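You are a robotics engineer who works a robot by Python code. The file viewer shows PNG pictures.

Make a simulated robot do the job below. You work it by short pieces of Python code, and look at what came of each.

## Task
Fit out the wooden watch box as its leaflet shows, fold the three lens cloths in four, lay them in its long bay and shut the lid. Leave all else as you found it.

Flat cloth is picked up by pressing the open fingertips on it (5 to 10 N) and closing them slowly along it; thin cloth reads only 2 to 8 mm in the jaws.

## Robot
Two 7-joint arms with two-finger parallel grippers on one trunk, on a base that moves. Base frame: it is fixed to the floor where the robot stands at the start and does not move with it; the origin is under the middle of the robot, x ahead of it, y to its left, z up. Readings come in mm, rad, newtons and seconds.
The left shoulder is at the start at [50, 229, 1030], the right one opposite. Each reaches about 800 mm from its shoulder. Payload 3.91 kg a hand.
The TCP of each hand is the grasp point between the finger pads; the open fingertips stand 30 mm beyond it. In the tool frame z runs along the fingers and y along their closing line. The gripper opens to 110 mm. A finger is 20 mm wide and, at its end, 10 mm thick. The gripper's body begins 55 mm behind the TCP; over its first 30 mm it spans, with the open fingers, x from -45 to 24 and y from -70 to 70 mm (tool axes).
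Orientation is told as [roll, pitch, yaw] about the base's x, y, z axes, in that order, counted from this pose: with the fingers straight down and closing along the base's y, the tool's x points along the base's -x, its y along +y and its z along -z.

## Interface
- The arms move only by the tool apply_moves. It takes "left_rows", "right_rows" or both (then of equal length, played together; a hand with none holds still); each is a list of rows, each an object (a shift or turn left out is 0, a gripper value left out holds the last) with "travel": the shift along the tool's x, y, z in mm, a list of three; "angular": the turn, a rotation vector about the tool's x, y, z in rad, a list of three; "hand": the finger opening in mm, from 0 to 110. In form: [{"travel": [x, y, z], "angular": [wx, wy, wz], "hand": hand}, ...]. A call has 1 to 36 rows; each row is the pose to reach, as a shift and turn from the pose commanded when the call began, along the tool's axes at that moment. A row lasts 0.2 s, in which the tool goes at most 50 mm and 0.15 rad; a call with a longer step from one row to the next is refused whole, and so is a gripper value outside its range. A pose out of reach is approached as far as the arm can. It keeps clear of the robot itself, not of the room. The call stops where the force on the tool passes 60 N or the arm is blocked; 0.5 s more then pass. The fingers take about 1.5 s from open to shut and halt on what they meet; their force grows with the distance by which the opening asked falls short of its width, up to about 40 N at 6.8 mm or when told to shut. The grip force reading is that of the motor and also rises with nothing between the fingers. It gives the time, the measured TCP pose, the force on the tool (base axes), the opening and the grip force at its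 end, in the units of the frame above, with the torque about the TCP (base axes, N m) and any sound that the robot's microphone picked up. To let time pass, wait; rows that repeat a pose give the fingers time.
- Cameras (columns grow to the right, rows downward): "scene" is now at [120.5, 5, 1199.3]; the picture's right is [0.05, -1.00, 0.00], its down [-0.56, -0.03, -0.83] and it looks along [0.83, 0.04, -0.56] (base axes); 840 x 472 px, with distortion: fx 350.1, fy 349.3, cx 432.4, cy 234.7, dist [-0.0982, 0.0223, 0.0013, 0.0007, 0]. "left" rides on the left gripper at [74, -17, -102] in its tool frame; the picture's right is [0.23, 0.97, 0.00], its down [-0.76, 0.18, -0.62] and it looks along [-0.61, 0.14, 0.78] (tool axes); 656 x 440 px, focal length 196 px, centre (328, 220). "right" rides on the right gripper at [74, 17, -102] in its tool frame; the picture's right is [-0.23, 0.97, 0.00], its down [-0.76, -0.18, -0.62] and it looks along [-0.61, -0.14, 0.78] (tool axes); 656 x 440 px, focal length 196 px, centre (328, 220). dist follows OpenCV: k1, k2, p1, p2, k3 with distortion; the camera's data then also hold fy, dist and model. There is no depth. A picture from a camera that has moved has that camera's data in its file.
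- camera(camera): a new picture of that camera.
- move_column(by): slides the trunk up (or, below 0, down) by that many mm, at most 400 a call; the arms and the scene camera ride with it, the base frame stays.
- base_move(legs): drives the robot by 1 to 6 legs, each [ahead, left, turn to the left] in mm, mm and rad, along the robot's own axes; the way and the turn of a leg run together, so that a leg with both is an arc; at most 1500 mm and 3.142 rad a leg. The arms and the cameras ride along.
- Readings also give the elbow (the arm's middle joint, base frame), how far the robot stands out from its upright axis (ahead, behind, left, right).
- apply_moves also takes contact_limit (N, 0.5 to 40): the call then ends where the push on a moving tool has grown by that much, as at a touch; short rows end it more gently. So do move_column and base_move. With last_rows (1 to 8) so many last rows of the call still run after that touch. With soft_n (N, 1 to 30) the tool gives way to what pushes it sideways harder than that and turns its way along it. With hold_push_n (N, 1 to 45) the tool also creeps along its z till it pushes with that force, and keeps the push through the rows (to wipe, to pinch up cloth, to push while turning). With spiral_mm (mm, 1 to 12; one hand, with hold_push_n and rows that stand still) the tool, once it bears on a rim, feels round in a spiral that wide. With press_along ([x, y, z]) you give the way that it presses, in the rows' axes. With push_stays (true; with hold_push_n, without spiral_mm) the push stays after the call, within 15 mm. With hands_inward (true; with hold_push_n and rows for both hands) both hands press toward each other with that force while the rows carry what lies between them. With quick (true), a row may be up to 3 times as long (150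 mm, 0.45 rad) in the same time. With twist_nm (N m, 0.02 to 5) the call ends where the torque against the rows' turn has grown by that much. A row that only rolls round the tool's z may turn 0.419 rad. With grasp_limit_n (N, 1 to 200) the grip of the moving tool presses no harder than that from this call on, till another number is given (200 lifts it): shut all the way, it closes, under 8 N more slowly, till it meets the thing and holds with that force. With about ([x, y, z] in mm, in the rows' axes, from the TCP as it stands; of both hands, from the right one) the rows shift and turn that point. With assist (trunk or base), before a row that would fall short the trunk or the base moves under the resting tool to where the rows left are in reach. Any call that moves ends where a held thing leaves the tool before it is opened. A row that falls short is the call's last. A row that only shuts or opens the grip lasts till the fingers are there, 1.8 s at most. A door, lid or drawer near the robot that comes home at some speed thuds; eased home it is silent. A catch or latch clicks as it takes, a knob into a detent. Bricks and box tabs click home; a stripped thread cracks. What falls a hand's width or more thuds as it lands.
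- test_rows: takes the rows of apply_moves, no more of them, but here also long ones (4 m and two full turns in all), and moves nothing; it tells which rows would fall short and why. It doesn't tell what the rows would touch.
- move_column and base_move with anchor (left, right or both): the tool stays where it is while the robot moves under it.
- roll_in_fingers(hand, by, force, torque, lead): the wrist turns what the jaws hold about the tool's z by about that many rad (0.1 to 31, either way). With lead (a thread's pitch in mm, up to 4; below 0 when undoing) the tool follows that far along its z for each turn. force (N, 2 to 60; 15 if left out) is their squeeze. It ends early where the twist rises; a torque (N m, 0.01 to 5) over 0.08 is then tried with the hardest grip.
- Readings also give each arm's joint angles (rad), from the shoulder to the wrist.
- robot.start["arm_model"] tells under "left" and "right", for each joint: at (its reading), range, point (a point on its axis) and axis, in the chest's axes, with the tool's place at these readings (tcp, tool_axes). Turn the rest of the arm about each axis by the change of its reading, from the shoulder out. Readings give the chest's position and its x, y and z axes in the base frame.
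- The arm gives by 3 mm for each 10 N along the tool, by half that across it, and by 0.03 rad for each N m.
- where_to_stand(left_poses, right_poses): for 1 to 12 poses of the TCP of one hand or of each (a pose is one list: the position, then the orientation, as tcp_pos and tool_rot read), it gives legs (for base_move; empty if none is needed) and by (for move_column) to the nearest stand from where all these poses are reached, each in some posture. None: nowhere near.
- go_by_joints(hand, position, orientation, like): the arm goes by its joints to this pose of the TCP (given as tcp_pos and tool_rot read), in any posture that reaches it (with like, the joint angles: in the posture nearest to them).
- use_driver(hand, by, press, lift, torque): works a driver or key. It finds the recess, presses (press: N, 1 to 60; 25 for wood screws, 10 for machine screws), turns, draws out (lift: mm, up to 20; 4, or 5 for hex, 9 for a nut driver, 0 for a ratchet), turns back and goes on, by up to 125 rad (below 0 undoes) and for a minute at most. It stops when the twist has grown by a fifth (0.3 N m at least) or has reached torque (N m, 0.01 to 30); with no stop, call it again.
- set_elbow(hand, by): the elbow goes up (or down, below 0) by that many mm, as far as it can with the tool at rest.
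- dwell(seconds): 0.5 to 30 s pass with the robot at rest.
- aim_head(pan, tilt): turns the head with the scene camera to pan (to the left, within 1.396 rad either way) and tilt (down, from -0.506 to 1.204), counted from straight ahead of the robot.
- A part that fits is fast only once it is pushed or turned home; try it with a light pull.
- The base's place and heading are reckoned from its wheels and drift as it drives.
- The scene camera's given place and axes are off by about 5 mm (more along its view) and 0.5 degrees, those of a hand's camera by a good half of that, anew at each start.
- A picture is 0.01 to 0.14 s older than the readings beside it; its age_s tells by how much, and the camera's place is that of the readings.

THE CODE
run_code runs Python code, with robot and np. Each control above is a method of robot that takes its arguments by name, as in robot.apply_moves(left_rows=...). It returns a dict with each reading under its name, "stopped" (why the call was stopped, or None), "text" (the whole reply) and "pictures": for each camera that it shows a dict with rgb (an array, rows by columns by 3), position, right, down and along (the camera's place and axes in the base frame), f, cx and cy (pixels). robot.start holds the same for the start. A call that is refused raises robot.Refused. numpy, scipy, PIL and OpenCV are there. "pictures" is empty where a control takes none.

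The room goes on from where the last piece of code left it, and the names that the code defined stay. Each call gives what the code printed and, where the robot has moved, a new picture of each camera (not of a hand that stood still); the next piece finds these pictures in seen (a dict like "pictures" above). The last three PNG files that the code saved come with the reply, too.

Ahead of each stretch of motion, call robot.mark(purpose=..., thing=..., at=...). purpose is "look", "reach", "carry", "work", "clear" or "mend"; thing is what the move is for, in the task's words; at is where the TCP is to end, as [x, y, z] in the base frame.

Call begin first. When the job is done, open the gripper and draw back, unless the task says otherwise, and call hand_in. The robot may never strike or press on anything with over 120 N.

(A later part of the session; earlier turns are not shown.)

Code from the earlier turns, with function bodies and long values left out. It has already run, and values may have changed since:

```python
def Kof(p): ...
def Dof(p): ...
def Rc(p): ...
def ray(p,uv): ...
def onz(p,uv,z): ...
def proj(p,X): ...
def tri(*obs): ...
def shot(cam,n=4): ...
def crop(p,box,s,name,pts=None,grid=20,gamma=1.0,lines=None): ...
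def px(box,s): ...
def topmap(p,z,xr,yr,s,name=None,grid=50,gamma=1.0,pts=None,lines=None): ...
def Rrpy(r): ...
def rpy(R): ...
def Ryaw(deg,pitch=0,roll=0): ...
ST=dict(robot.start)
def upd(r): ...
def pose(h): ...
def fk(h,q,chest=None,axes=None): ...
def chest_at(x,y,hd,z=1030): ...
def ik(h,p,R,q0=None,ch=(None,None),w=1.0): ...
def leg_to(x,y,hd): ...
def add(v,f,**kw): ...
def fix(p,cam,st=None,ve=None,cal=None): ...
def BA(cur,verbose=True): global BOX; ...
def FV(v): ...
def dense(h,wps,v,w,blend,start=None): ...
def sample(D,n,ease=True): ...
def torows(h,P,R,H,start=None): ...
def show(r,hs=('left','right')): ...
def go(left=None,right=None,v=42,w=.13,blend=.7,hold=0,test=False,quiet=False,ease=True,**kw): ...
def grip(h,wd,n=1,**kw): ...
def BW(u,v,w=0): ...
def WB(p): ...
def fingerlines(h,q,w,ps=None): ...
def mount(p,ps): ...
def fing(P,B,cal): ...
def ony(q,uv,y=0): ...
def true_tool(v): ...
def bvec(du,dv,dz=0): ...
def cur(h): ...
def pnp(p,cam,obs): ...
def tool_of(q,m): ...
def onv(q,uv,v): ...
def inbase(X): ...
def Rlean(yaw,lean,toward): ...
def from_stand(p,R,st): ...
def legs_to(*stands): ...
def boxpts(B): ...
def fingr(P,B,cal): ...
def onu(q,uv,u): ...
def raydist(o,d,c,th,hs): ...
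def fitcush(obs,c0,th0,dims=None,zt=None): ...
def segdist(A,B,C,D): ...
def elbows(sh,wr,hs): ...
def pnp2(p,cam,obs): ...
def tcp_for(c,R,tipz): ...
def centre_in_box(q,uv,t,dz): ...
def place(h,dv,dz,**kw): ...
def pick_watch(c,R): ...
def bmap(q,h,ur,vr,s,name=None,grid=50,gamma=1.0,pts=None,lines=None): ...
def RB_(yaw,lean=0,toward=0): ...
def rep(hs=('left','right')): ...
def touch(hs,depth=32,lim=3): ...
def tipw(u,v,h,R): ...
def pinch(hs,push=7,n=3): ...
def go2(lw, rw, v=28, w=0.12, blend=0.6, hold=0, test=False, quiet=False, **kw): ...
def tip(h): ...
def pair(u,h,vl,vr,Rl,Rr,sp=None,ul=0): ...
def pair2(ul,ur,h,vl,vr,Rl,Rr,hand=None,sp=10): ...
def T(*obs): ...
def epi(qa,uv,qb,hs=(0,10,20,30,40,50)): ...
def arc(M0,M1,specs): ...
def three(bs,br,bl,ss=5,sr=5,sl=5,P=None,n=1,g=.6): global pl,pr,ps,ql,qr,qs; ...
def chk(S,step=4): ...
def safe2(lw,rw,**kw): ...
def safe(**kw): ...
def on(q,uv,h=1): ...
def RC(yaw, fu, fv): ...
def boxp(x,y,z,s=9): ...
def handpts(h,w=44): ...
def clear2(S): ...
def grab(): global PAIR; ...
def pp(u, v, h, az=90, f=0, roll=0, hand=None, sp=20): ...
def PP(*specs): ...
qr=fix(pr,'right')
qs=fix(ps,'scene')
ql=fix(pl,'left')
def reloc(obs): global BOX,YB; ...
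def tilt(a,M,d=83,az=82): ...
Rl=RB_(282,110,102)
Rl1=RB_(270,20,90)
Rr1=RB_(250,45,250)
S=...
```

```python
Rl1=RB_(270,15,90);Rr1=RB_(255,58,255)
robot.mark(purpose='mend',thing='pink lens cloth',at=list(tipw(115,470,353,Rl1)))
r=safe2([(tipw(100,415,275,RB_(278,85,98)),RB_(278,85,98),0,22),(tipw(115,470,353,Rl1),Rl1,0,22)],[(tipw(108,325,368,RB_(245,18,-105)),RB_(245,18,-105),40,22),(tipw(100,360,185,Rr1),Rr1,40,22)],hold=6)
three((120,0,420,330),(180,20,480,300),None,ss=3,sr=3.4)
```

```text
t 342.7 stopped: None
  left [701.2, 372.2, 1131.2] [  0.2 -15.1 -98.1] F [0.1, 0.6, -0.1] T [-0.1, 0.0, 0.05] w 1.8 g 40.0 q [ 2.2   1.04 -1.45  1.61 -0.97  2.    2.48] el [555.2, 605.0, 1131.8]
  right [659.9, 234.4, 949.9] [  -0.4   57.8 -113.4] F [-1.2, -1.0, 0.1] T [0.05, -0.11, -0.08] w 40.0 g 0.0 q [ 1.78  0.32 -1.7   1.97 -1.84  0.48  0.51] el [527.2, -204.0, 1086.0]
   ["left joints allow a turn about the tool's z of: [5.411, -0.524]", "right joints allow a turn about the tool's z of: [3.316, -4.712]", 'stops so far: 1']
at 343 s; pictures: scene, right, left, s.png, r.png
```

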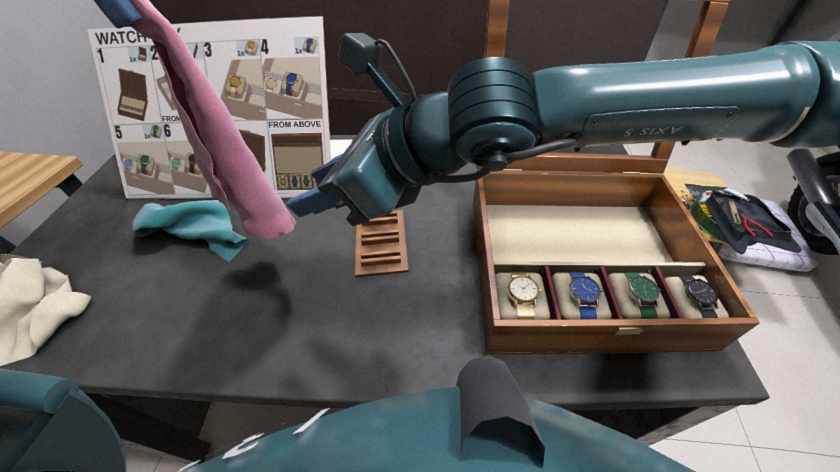

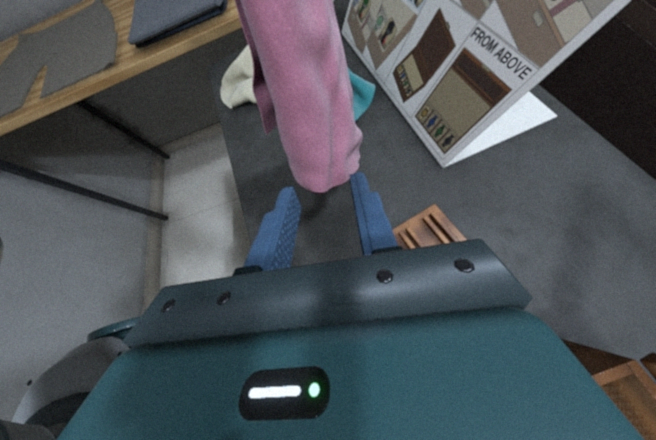

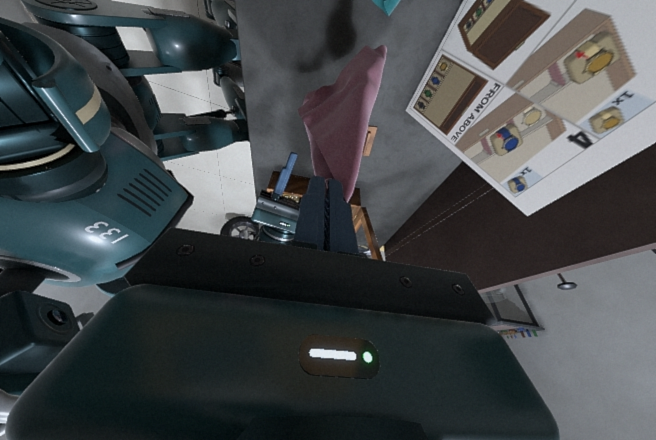

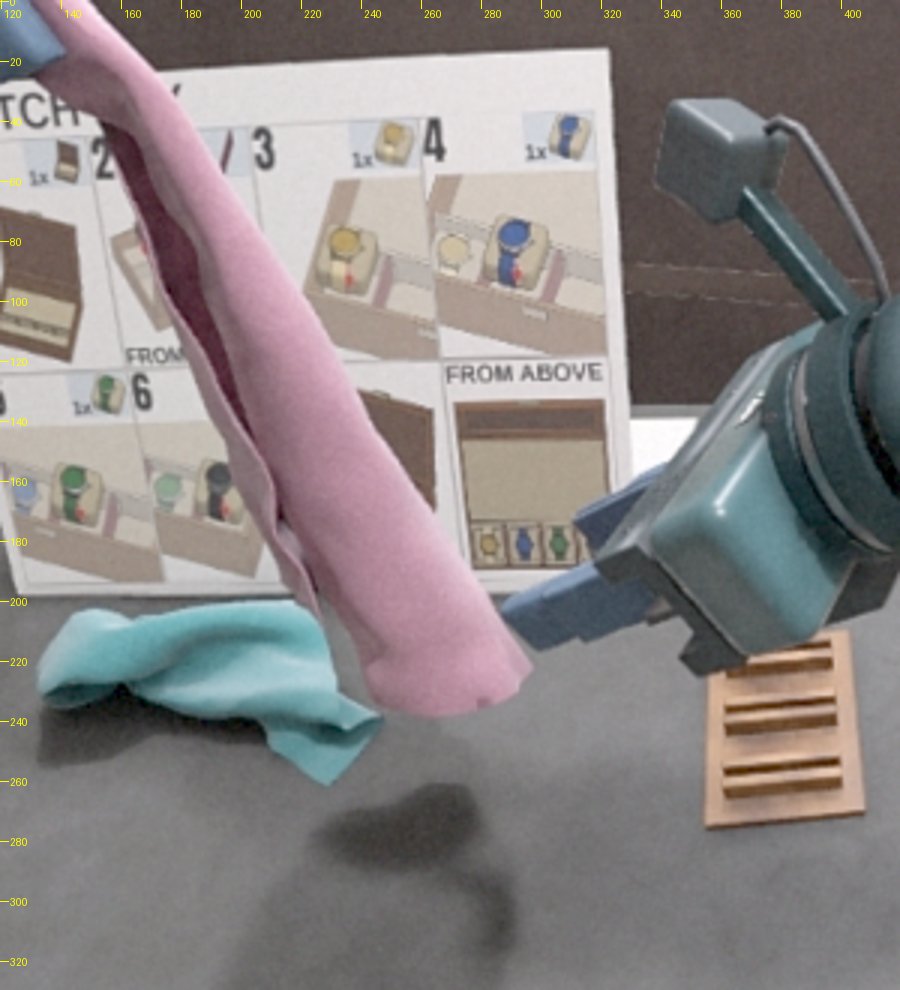

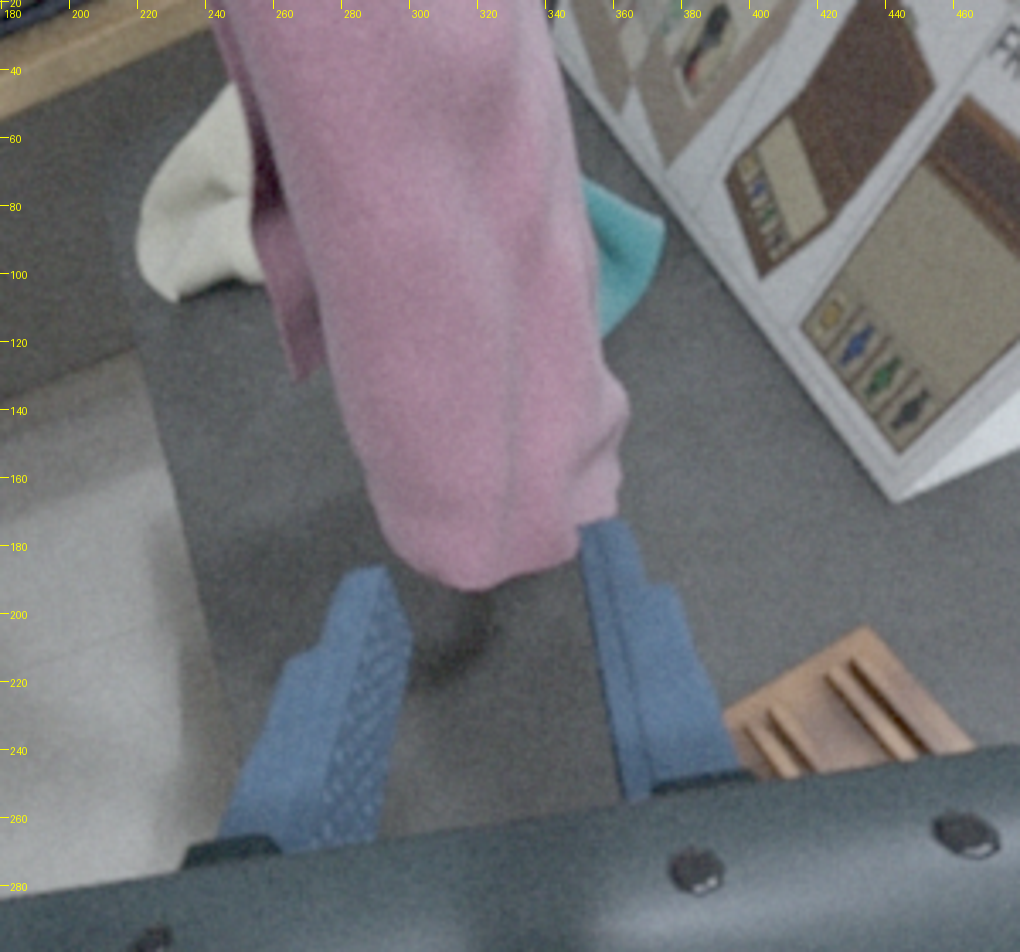

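```python
r=upd(robot.dwell(seconds=3))
three((100,0,400,330),(200,0,440,240),(260,0,440,200),ss=3,sr=4,sl=4.5)
```

```text
at 347 s; pictures: scene, s.png, r.png, l.png
```

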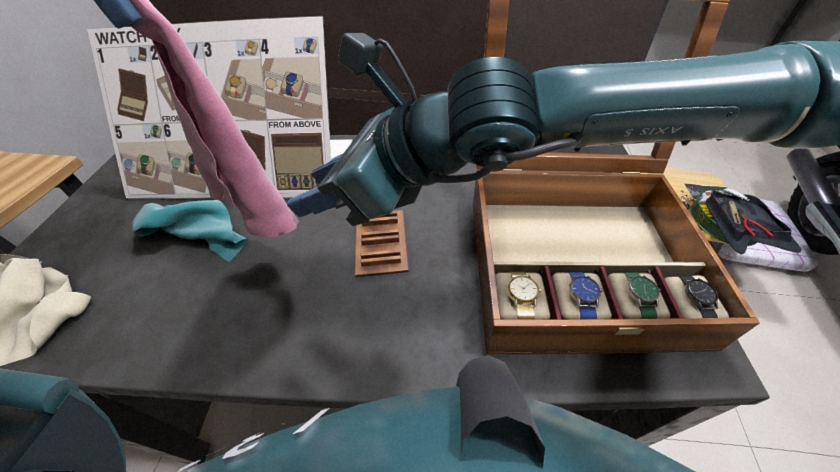

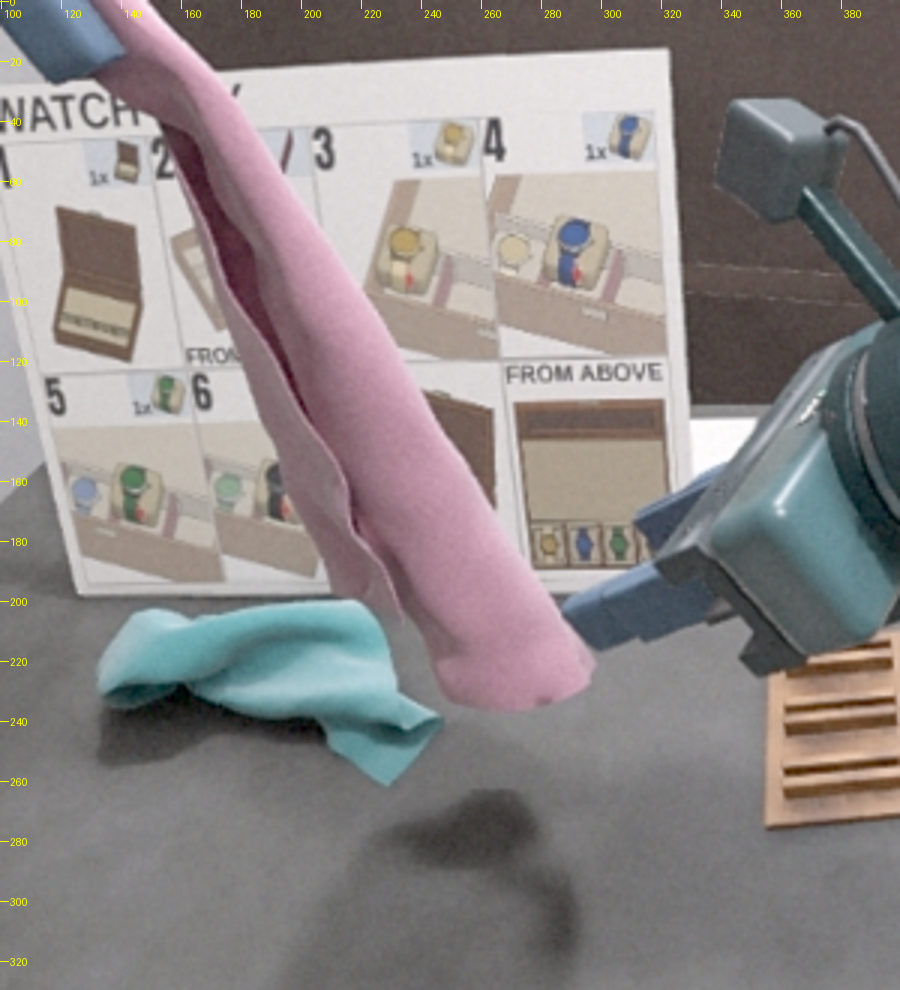

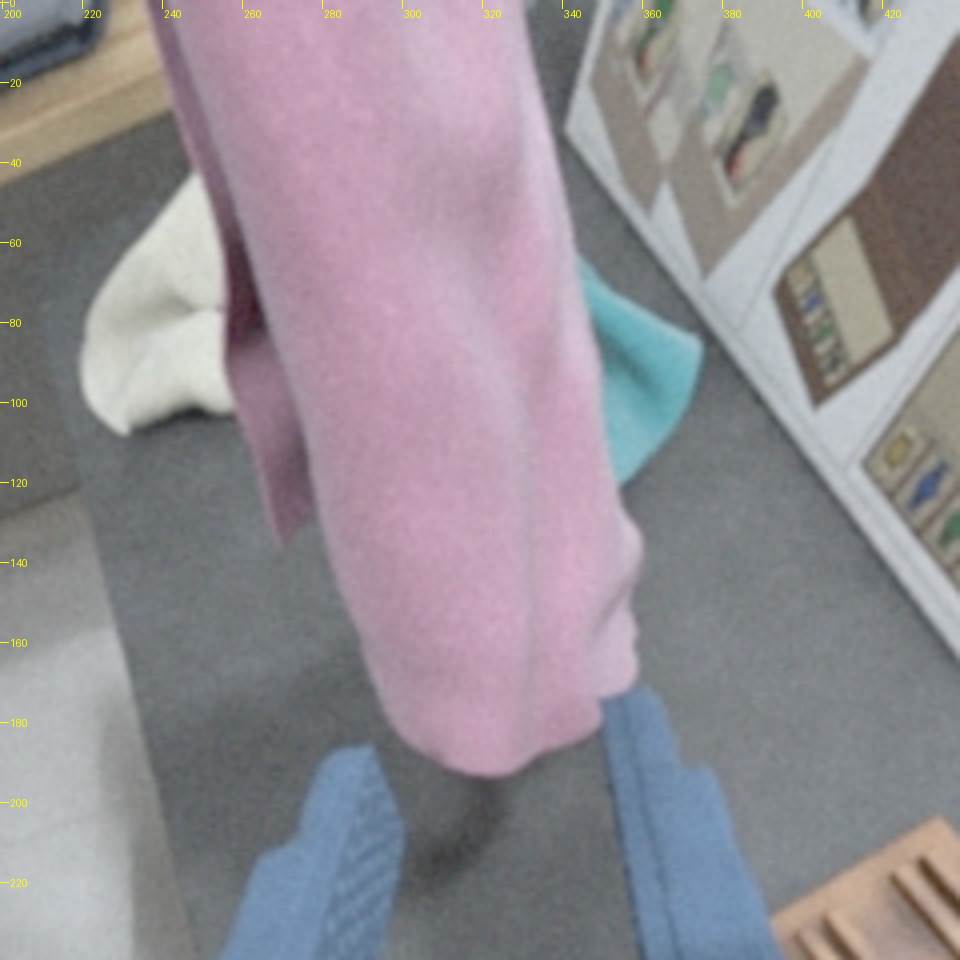

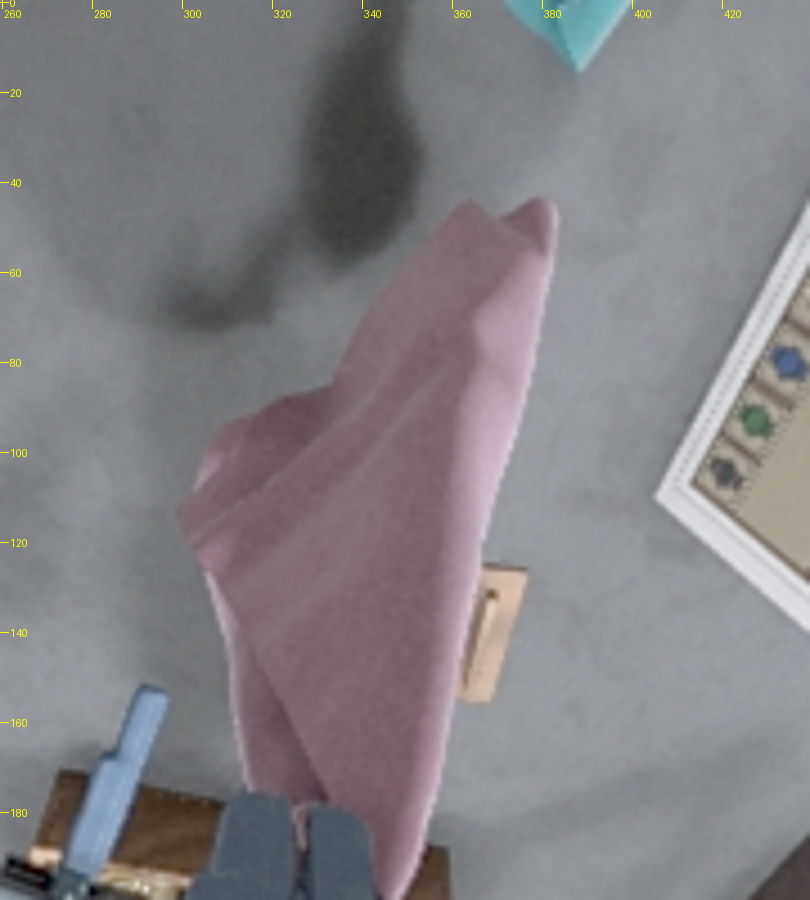

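```python
three((170,110,310,250),(235,40,335,160),(285,30,395,190),ss=7,sr=8,sl=6,n=4)
print(T((qs,(233,207)),(qr,(270,136))),T((qs,(233,207)),(qr,(270,136)),(ql,(299,114))))
print(T((qs,(216,175)),(qr,(255,90))),T((qs,(216,175)),(qr,(255,90)),(ql,(302,121))))
print(T((qs,(265,236)),(qr,(320,193))))
```

```text
(array([ 75.1, 437.8, 180.9]), array([0.1, 0.1])) (array([ 75. , 435.4, 182.8]), array([1.8, 0.5, 1.6]))
(array([ 83.8, 444.1, 217.3]), array([0.1, 0.1])) (array([ 83.7, 443.9, 217.5]), array([0.1, 0.2, 0.1]))
(array([ 91.7, 418.2, 110.7]), array([14.1, 14.1]))
at 347 s; pictures: s.png, r.png, l.png
```

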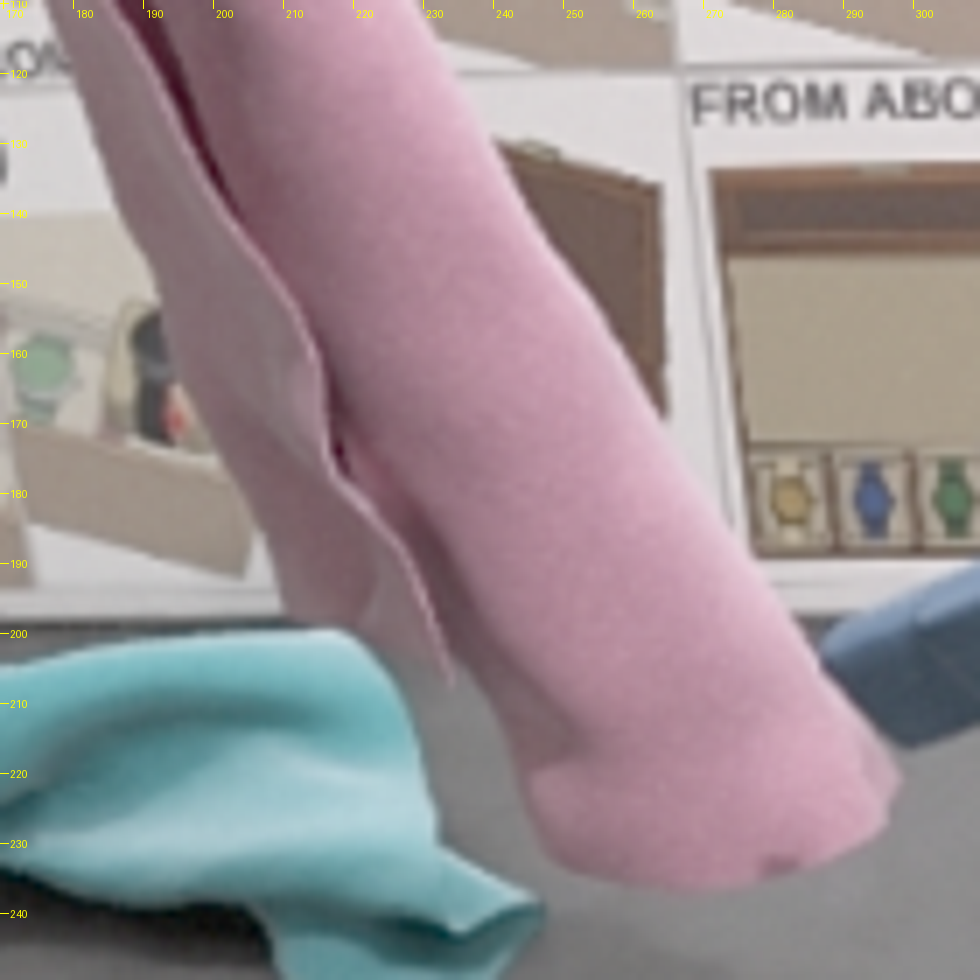

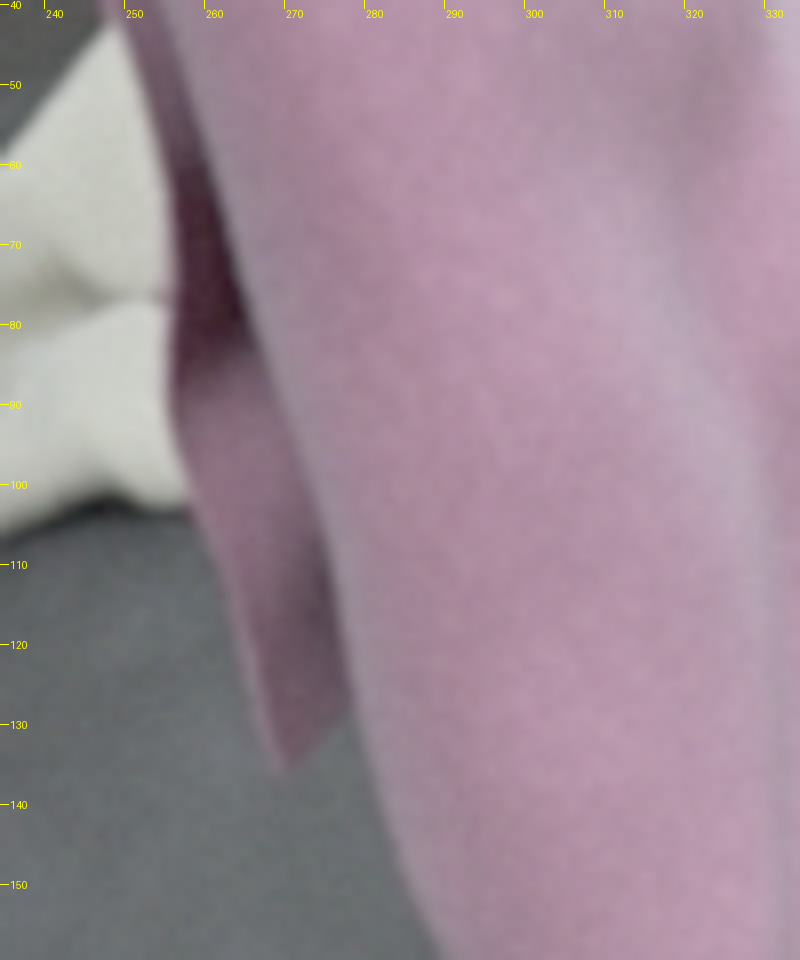

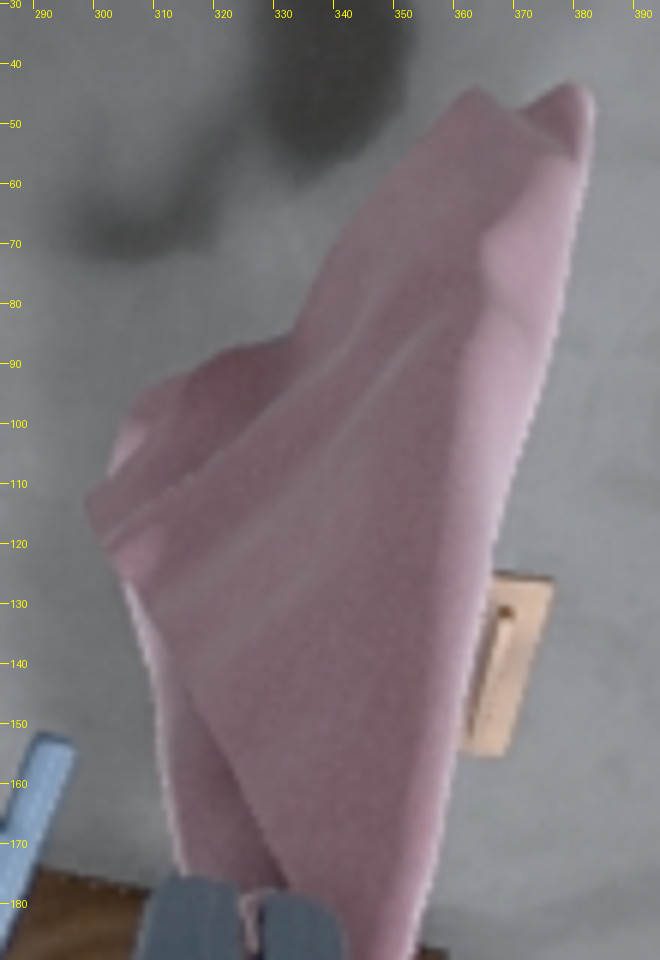

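```python
p0,R0=cur('left')
def rel(d): return [float(x) for x in R0.T@np.array(d,float)]
seq=[35,-85,-85,45,45,-85,-85,45,45,0,0]
rows=[dict(travel=rel([0,0,z])) for z in seq]
print(robot.test_rows(left_rows=rows)['text'])
robot.mark(purpose='mend',thing='pink lens cloth',at=list(p0))
r=upd(robot.apply_moves(left_rows=rows,quick=True));show(r,['left'])
three((100,0,400,330),(200,0,440,240),(260,0,440,200),ss=3,sr=4,sl=4.5)
```

```text
every row is in reach
t 350.5 stopped: None
  left [701.2, 371.8, 1130.9] [  0.1 -14.8 -98.2] F [-0.3, 0.2, -0.1] T [-0.06, -0.05, 0.04] w 1.8 g 40.4 q [ 2.44  1.03 -1.78  1.61 -0.88  1.9   2.4 ] el [533.0, 609.0, 1160.0]
   ["left joints allow a turn about the tool's z of: [5.411, -0.698]", 'stops so far: 1']
at 351 s; pictures: scene, s.png, r.png, l.png
```

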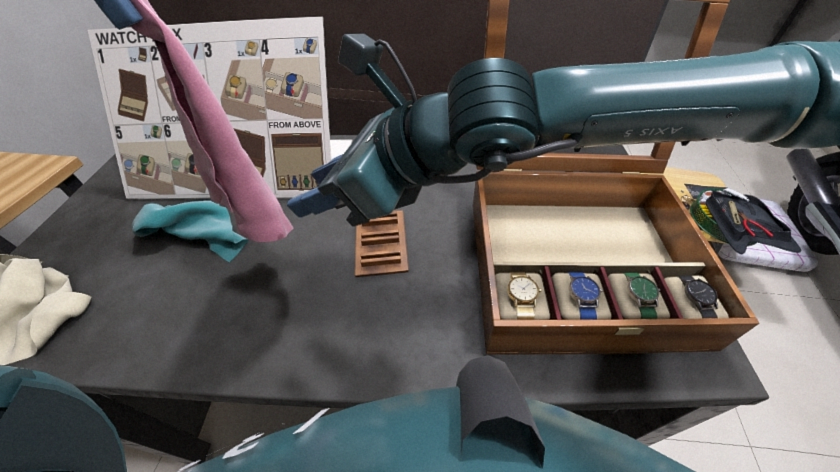

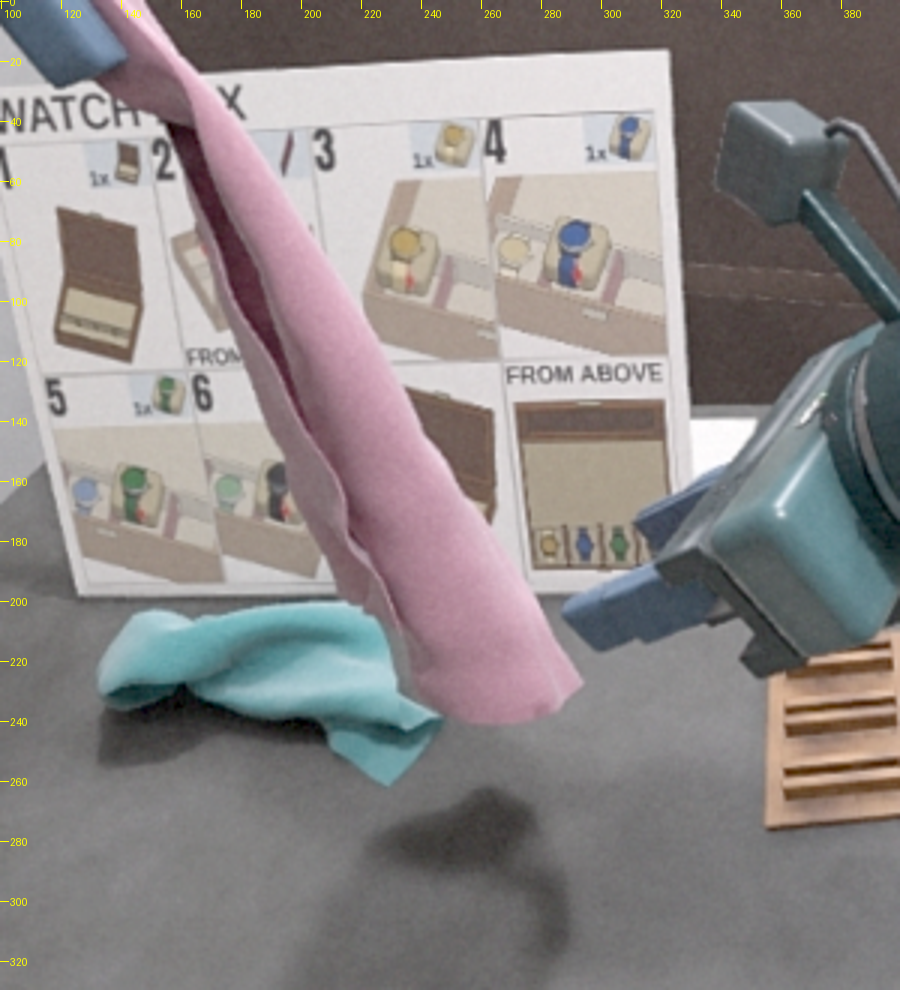

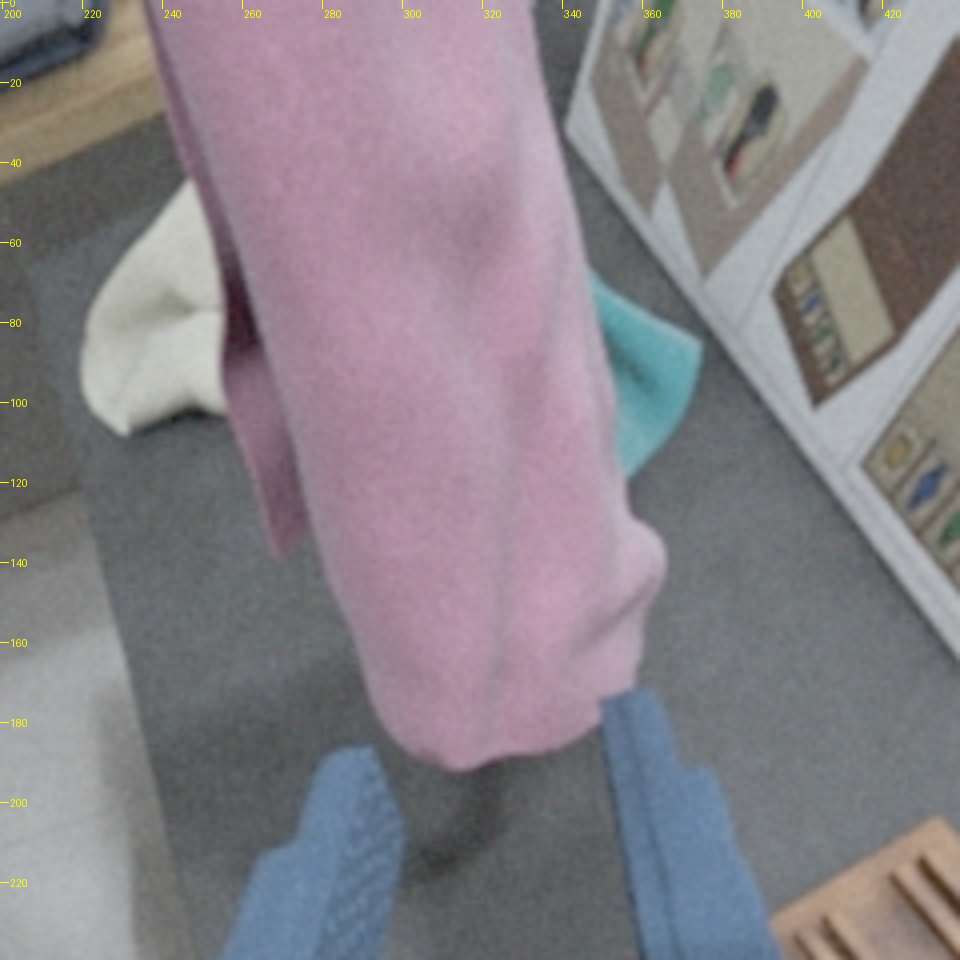

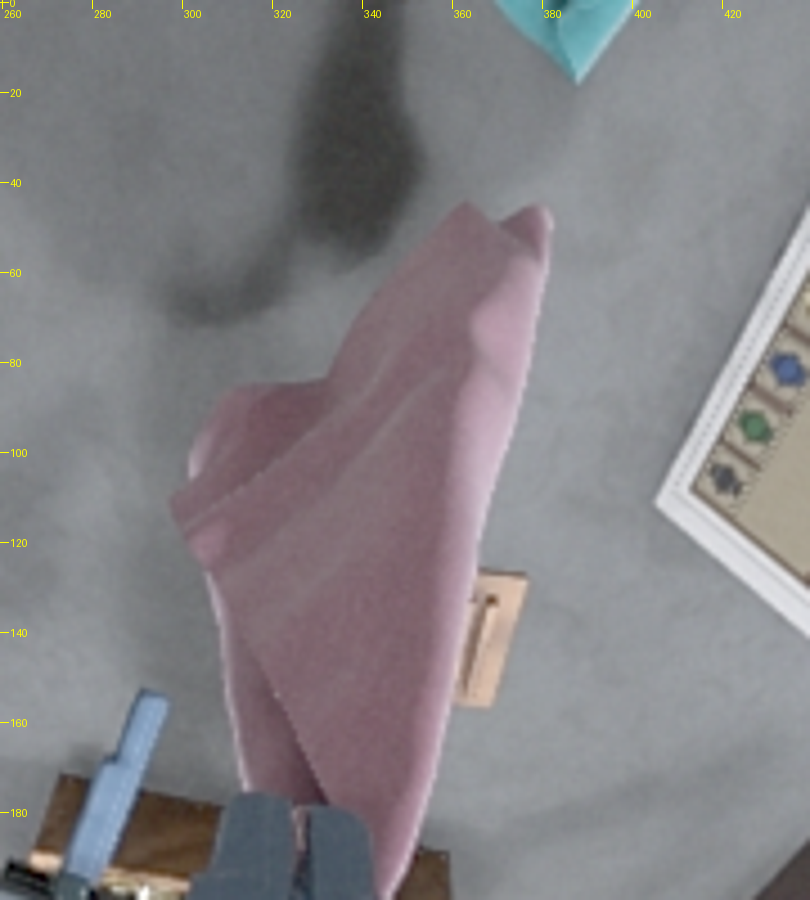

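```python
three((190,140,260,230),(240,55,300,150),(288,70,358,150),ss=12,sr=10,sl=12,n=8,g=.8)
for s in [(212,197),(210,195),(215,200),(220,200),(237,228),(262,240),(293,227),(285,237)]:
    for l in [(363,45),(379,46),(382,50),(370,50),(365,73),(332,84),(315,85),(302,100)]:
        X,e=T((qs,s),(ql,l))
        if e[0]<3: print(s,l,X,e)
```

```text
(212, 197) (363, 45) [141.8 515.7 135.5] [0.5 0.5]
(212, 197) (315, 85) [ 92.3 472.4 179.2] [1.5 1.5]
(212, 197) (302, 100) [ 78.3 457.9 193. ] [0.1 0.1]
(210, 195) (363, 45) [141.3 516.4 139.4] [0.5 0.5]
(210, 195) (315, 85) [ 92.4 473.4 182.1] [1.5 1.5]
(210, 195) (302, 100) [ 78.6 459.  195.6] [0.1 0.1]
(215, 200) (363, 45) [142.5 514.7 129.5] [0.5 0.5]
(215, 200) (315, 85) [ 92.1 470.8 174.8] [1.5 1.5]
(215, 200) (302, 100) [ 78.  456.2 189. ] [0. 0.]
(220, 200) (363, 45) [144.7 512.4 125.4] [2.7 2.7]
(220, 200) (370, 50) [152.1 512.6 123. ] [2.1 2.1]
(220, 200) (332, 84) [110.5 475.6 161.6] [2.6 2.6]
(220, 200) (302, 100) [ 79.1 453.7 186.4] [1.8 1.8]
(237, 228) (363, 45) [147.  506.8  73.5] [2.5 2.5]
(237, 228) (315, 85) [ 88.9 458.3 134.6] [0.8 0.8]
(237, 228) (302, 100) [ 73.2 442.6 153.3] [2.4 2.4]
(262, 240) (370, 50) [167.1 494.7  24.1] [2.4 2.4]
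(262, 240) (332, 84) [112.9 451.4  87.7] [2.9 2.9]
(262, 240) (302, 100) [ 74.4 427.7 126.5] [2.5 2.5]
(285, 237) (365, 73) [172.5 460.3  23.5] [0.4 0.4]
at 354 s; pictures: s.png, r.png, l.png
```

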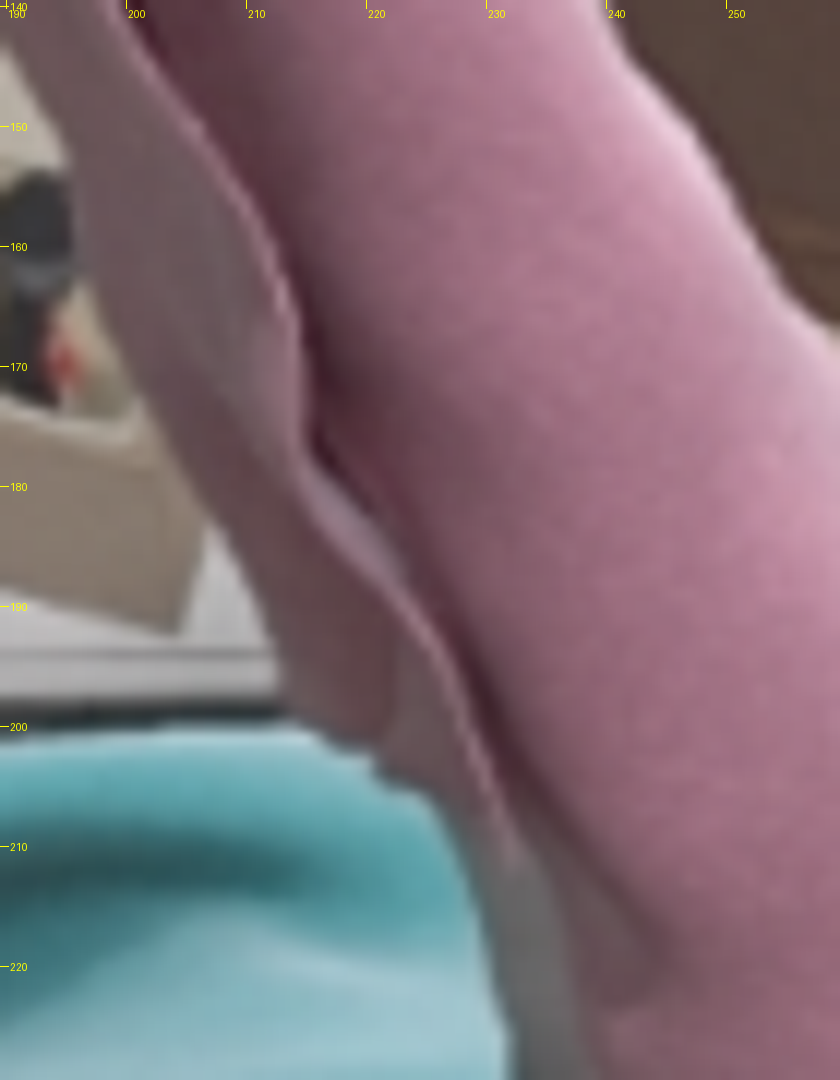

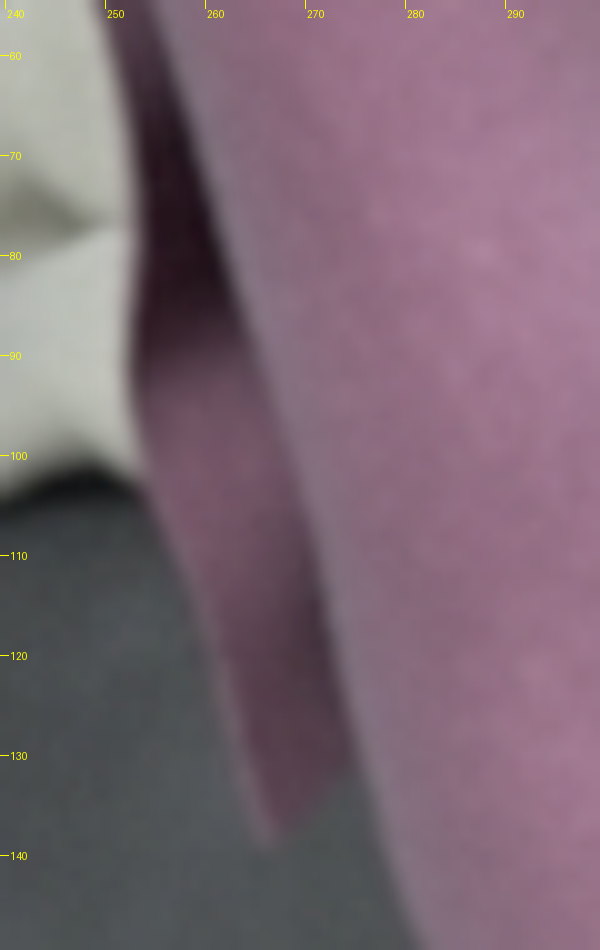

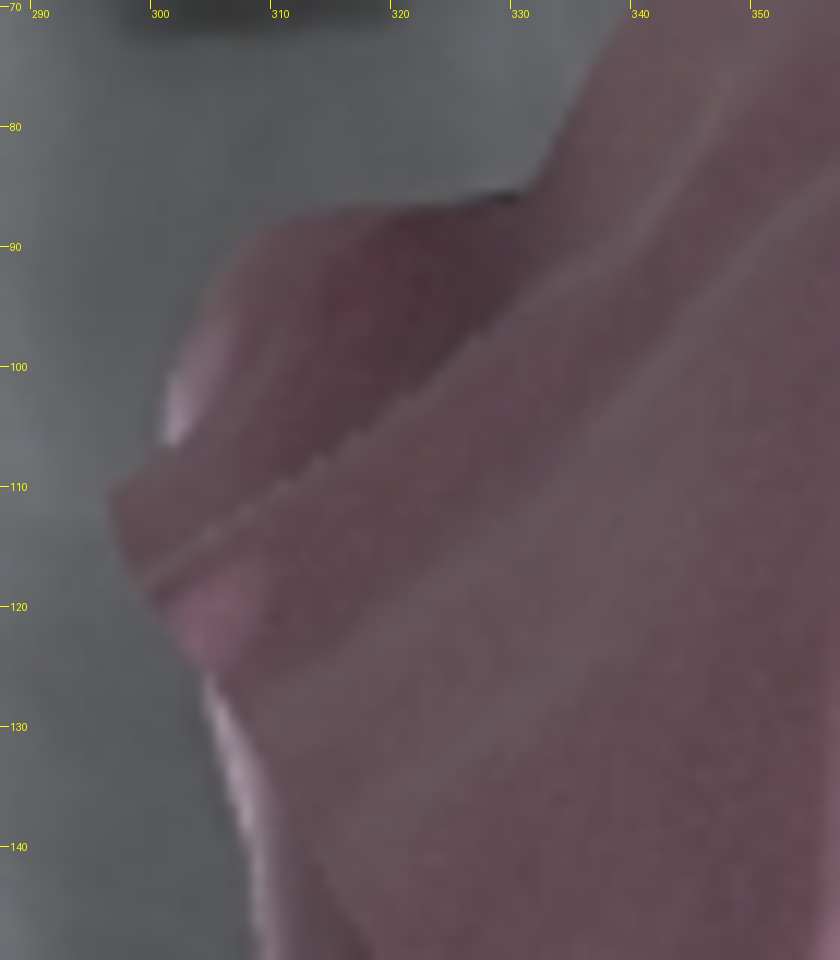

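```python
C,e=T((qs,(232.3,211.5)),(qr,(267,139)));print(C,e,T((qs,(232.3,211.5)),(qr,(267,139)),(ql,(296.7,111))))
def cgrasp(C,az,lean,dz,dx,dy,yaw=None):
    R=RB_(az if yaw is None else yaw,lean,az)
    t=BW(*C)+R[:,2]*dz+R[:,0]*dx+R[:,1]*dy
    return t-30*R[:,2],R
p,R=cgrasp(C,212,68,-22,9,0);print(WB(p+30*R[:,2]),WB(BW(0,0,0)+R[:,1]),WB(BW(0,0,0)+R[:,0]))
p,R=cgrasp(C,212,68,-22,9,-7)
S=go(right=[(tipw(70,375,190,RB_(235,62,235)),RB_(235,62,235),32,20),(p,R,28,14)],test=True);chk(S)
```

```text
[ 71.2 438.2 178.8] [0.1 0.1] (array([ 71.1, 437. , 179.8]), array([0.9, 0.3, 0.8]))
[ 56.761 429.177 195.386] [ 0.53  -0.848  0.   ] [0.318 0.199 0.927]
10 rows; right hand would fall short: row 9, 10 (row 9: the arm would meet the robot's body; short by 8.0 mm and 0.035 rad; the last pose is in reach with the trunk moved by -150.0 mm; with assist the robot looks for a place from which the rows are in reach)
right 0 [ 95. 363. 186.] [ 1.72  0.31 -1.64  2.02 -2.06  0.58  0.72] 0.0 [  28. -115.  322.]
right 4 [ 66. 391. 191.] [ 1.59  0.05 -1.55  2.15 -2.61  1.21  1.37] 0.0 [ 47. -36. 286.]
right 8 [ 54. 431. 195.] [ 1.59 -0.26 -1.58  2.   -2.74  1.58  1.6 ] 0.0 [ 39.  60. 285.]
right -1 [ 53. 435. 195.] [ 1.59 -0.3  -1.58  1.97 -2.75  1.61  1.61] 0.0 [ 36.  70. 285.]
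at 354 s; pictures: scene
```

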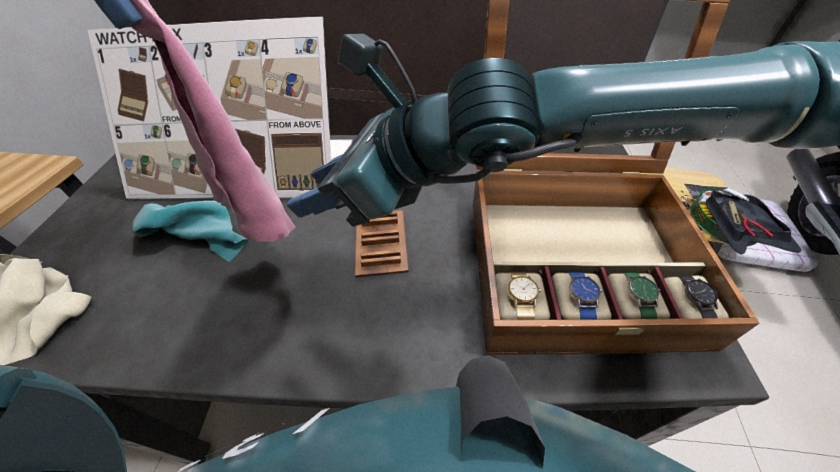

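```python
Rl1=RB_(295,15,115)
C1=np.array([115-26,470-48,179.])
p,R=cgrasp(C1,238,66,-24,9,-7)
robot.mark(purpose='mend',thing='pink lens cloth',at=list(p))
r=safe2([(tipw(115,470,353,Rl1),Rl1,0,12)],[(p,R,28,12)],w=.06,hold=10)
three((170,110,330,260),(250,60,400,230),(270,30,400,190),ss=6,sr=6,sl=6,n=1)
```

```text
t 358.0 stopped: None
  left [697.6, 371.7, 1131.3] [  0.  -15.1 -73.2] F [-0.4, 0.6, 0.2] T [-0.11, -0.07, -0.04] w 1.8 g 39.7 q [ 2.52  1.07 -1.83  1.7  -0.93  1.82  2.84] el [519.0, 618.1, 1160.8]
  right [633.3, 290.0, 958.5] [  -0.4   66.  -130.4] F [-0.8, -0.8, 0.2] T [0.02, -0.08, -0.01] w 28.6 g 0.1 q [ 1.55  0.1  -1.53  2.09 -2.59  0.97  1.21] el [558.0, -141.1, 1024.1]
   ["left joints allow a turn about the tool's z of: [5.934, -0.175]", "right joints allow a turn about the tool's z of: [2.793, -5.061]", 'stops so far: 1']
at 358 s; pictures: scene, right, left, s.png, r.png, l.png
```

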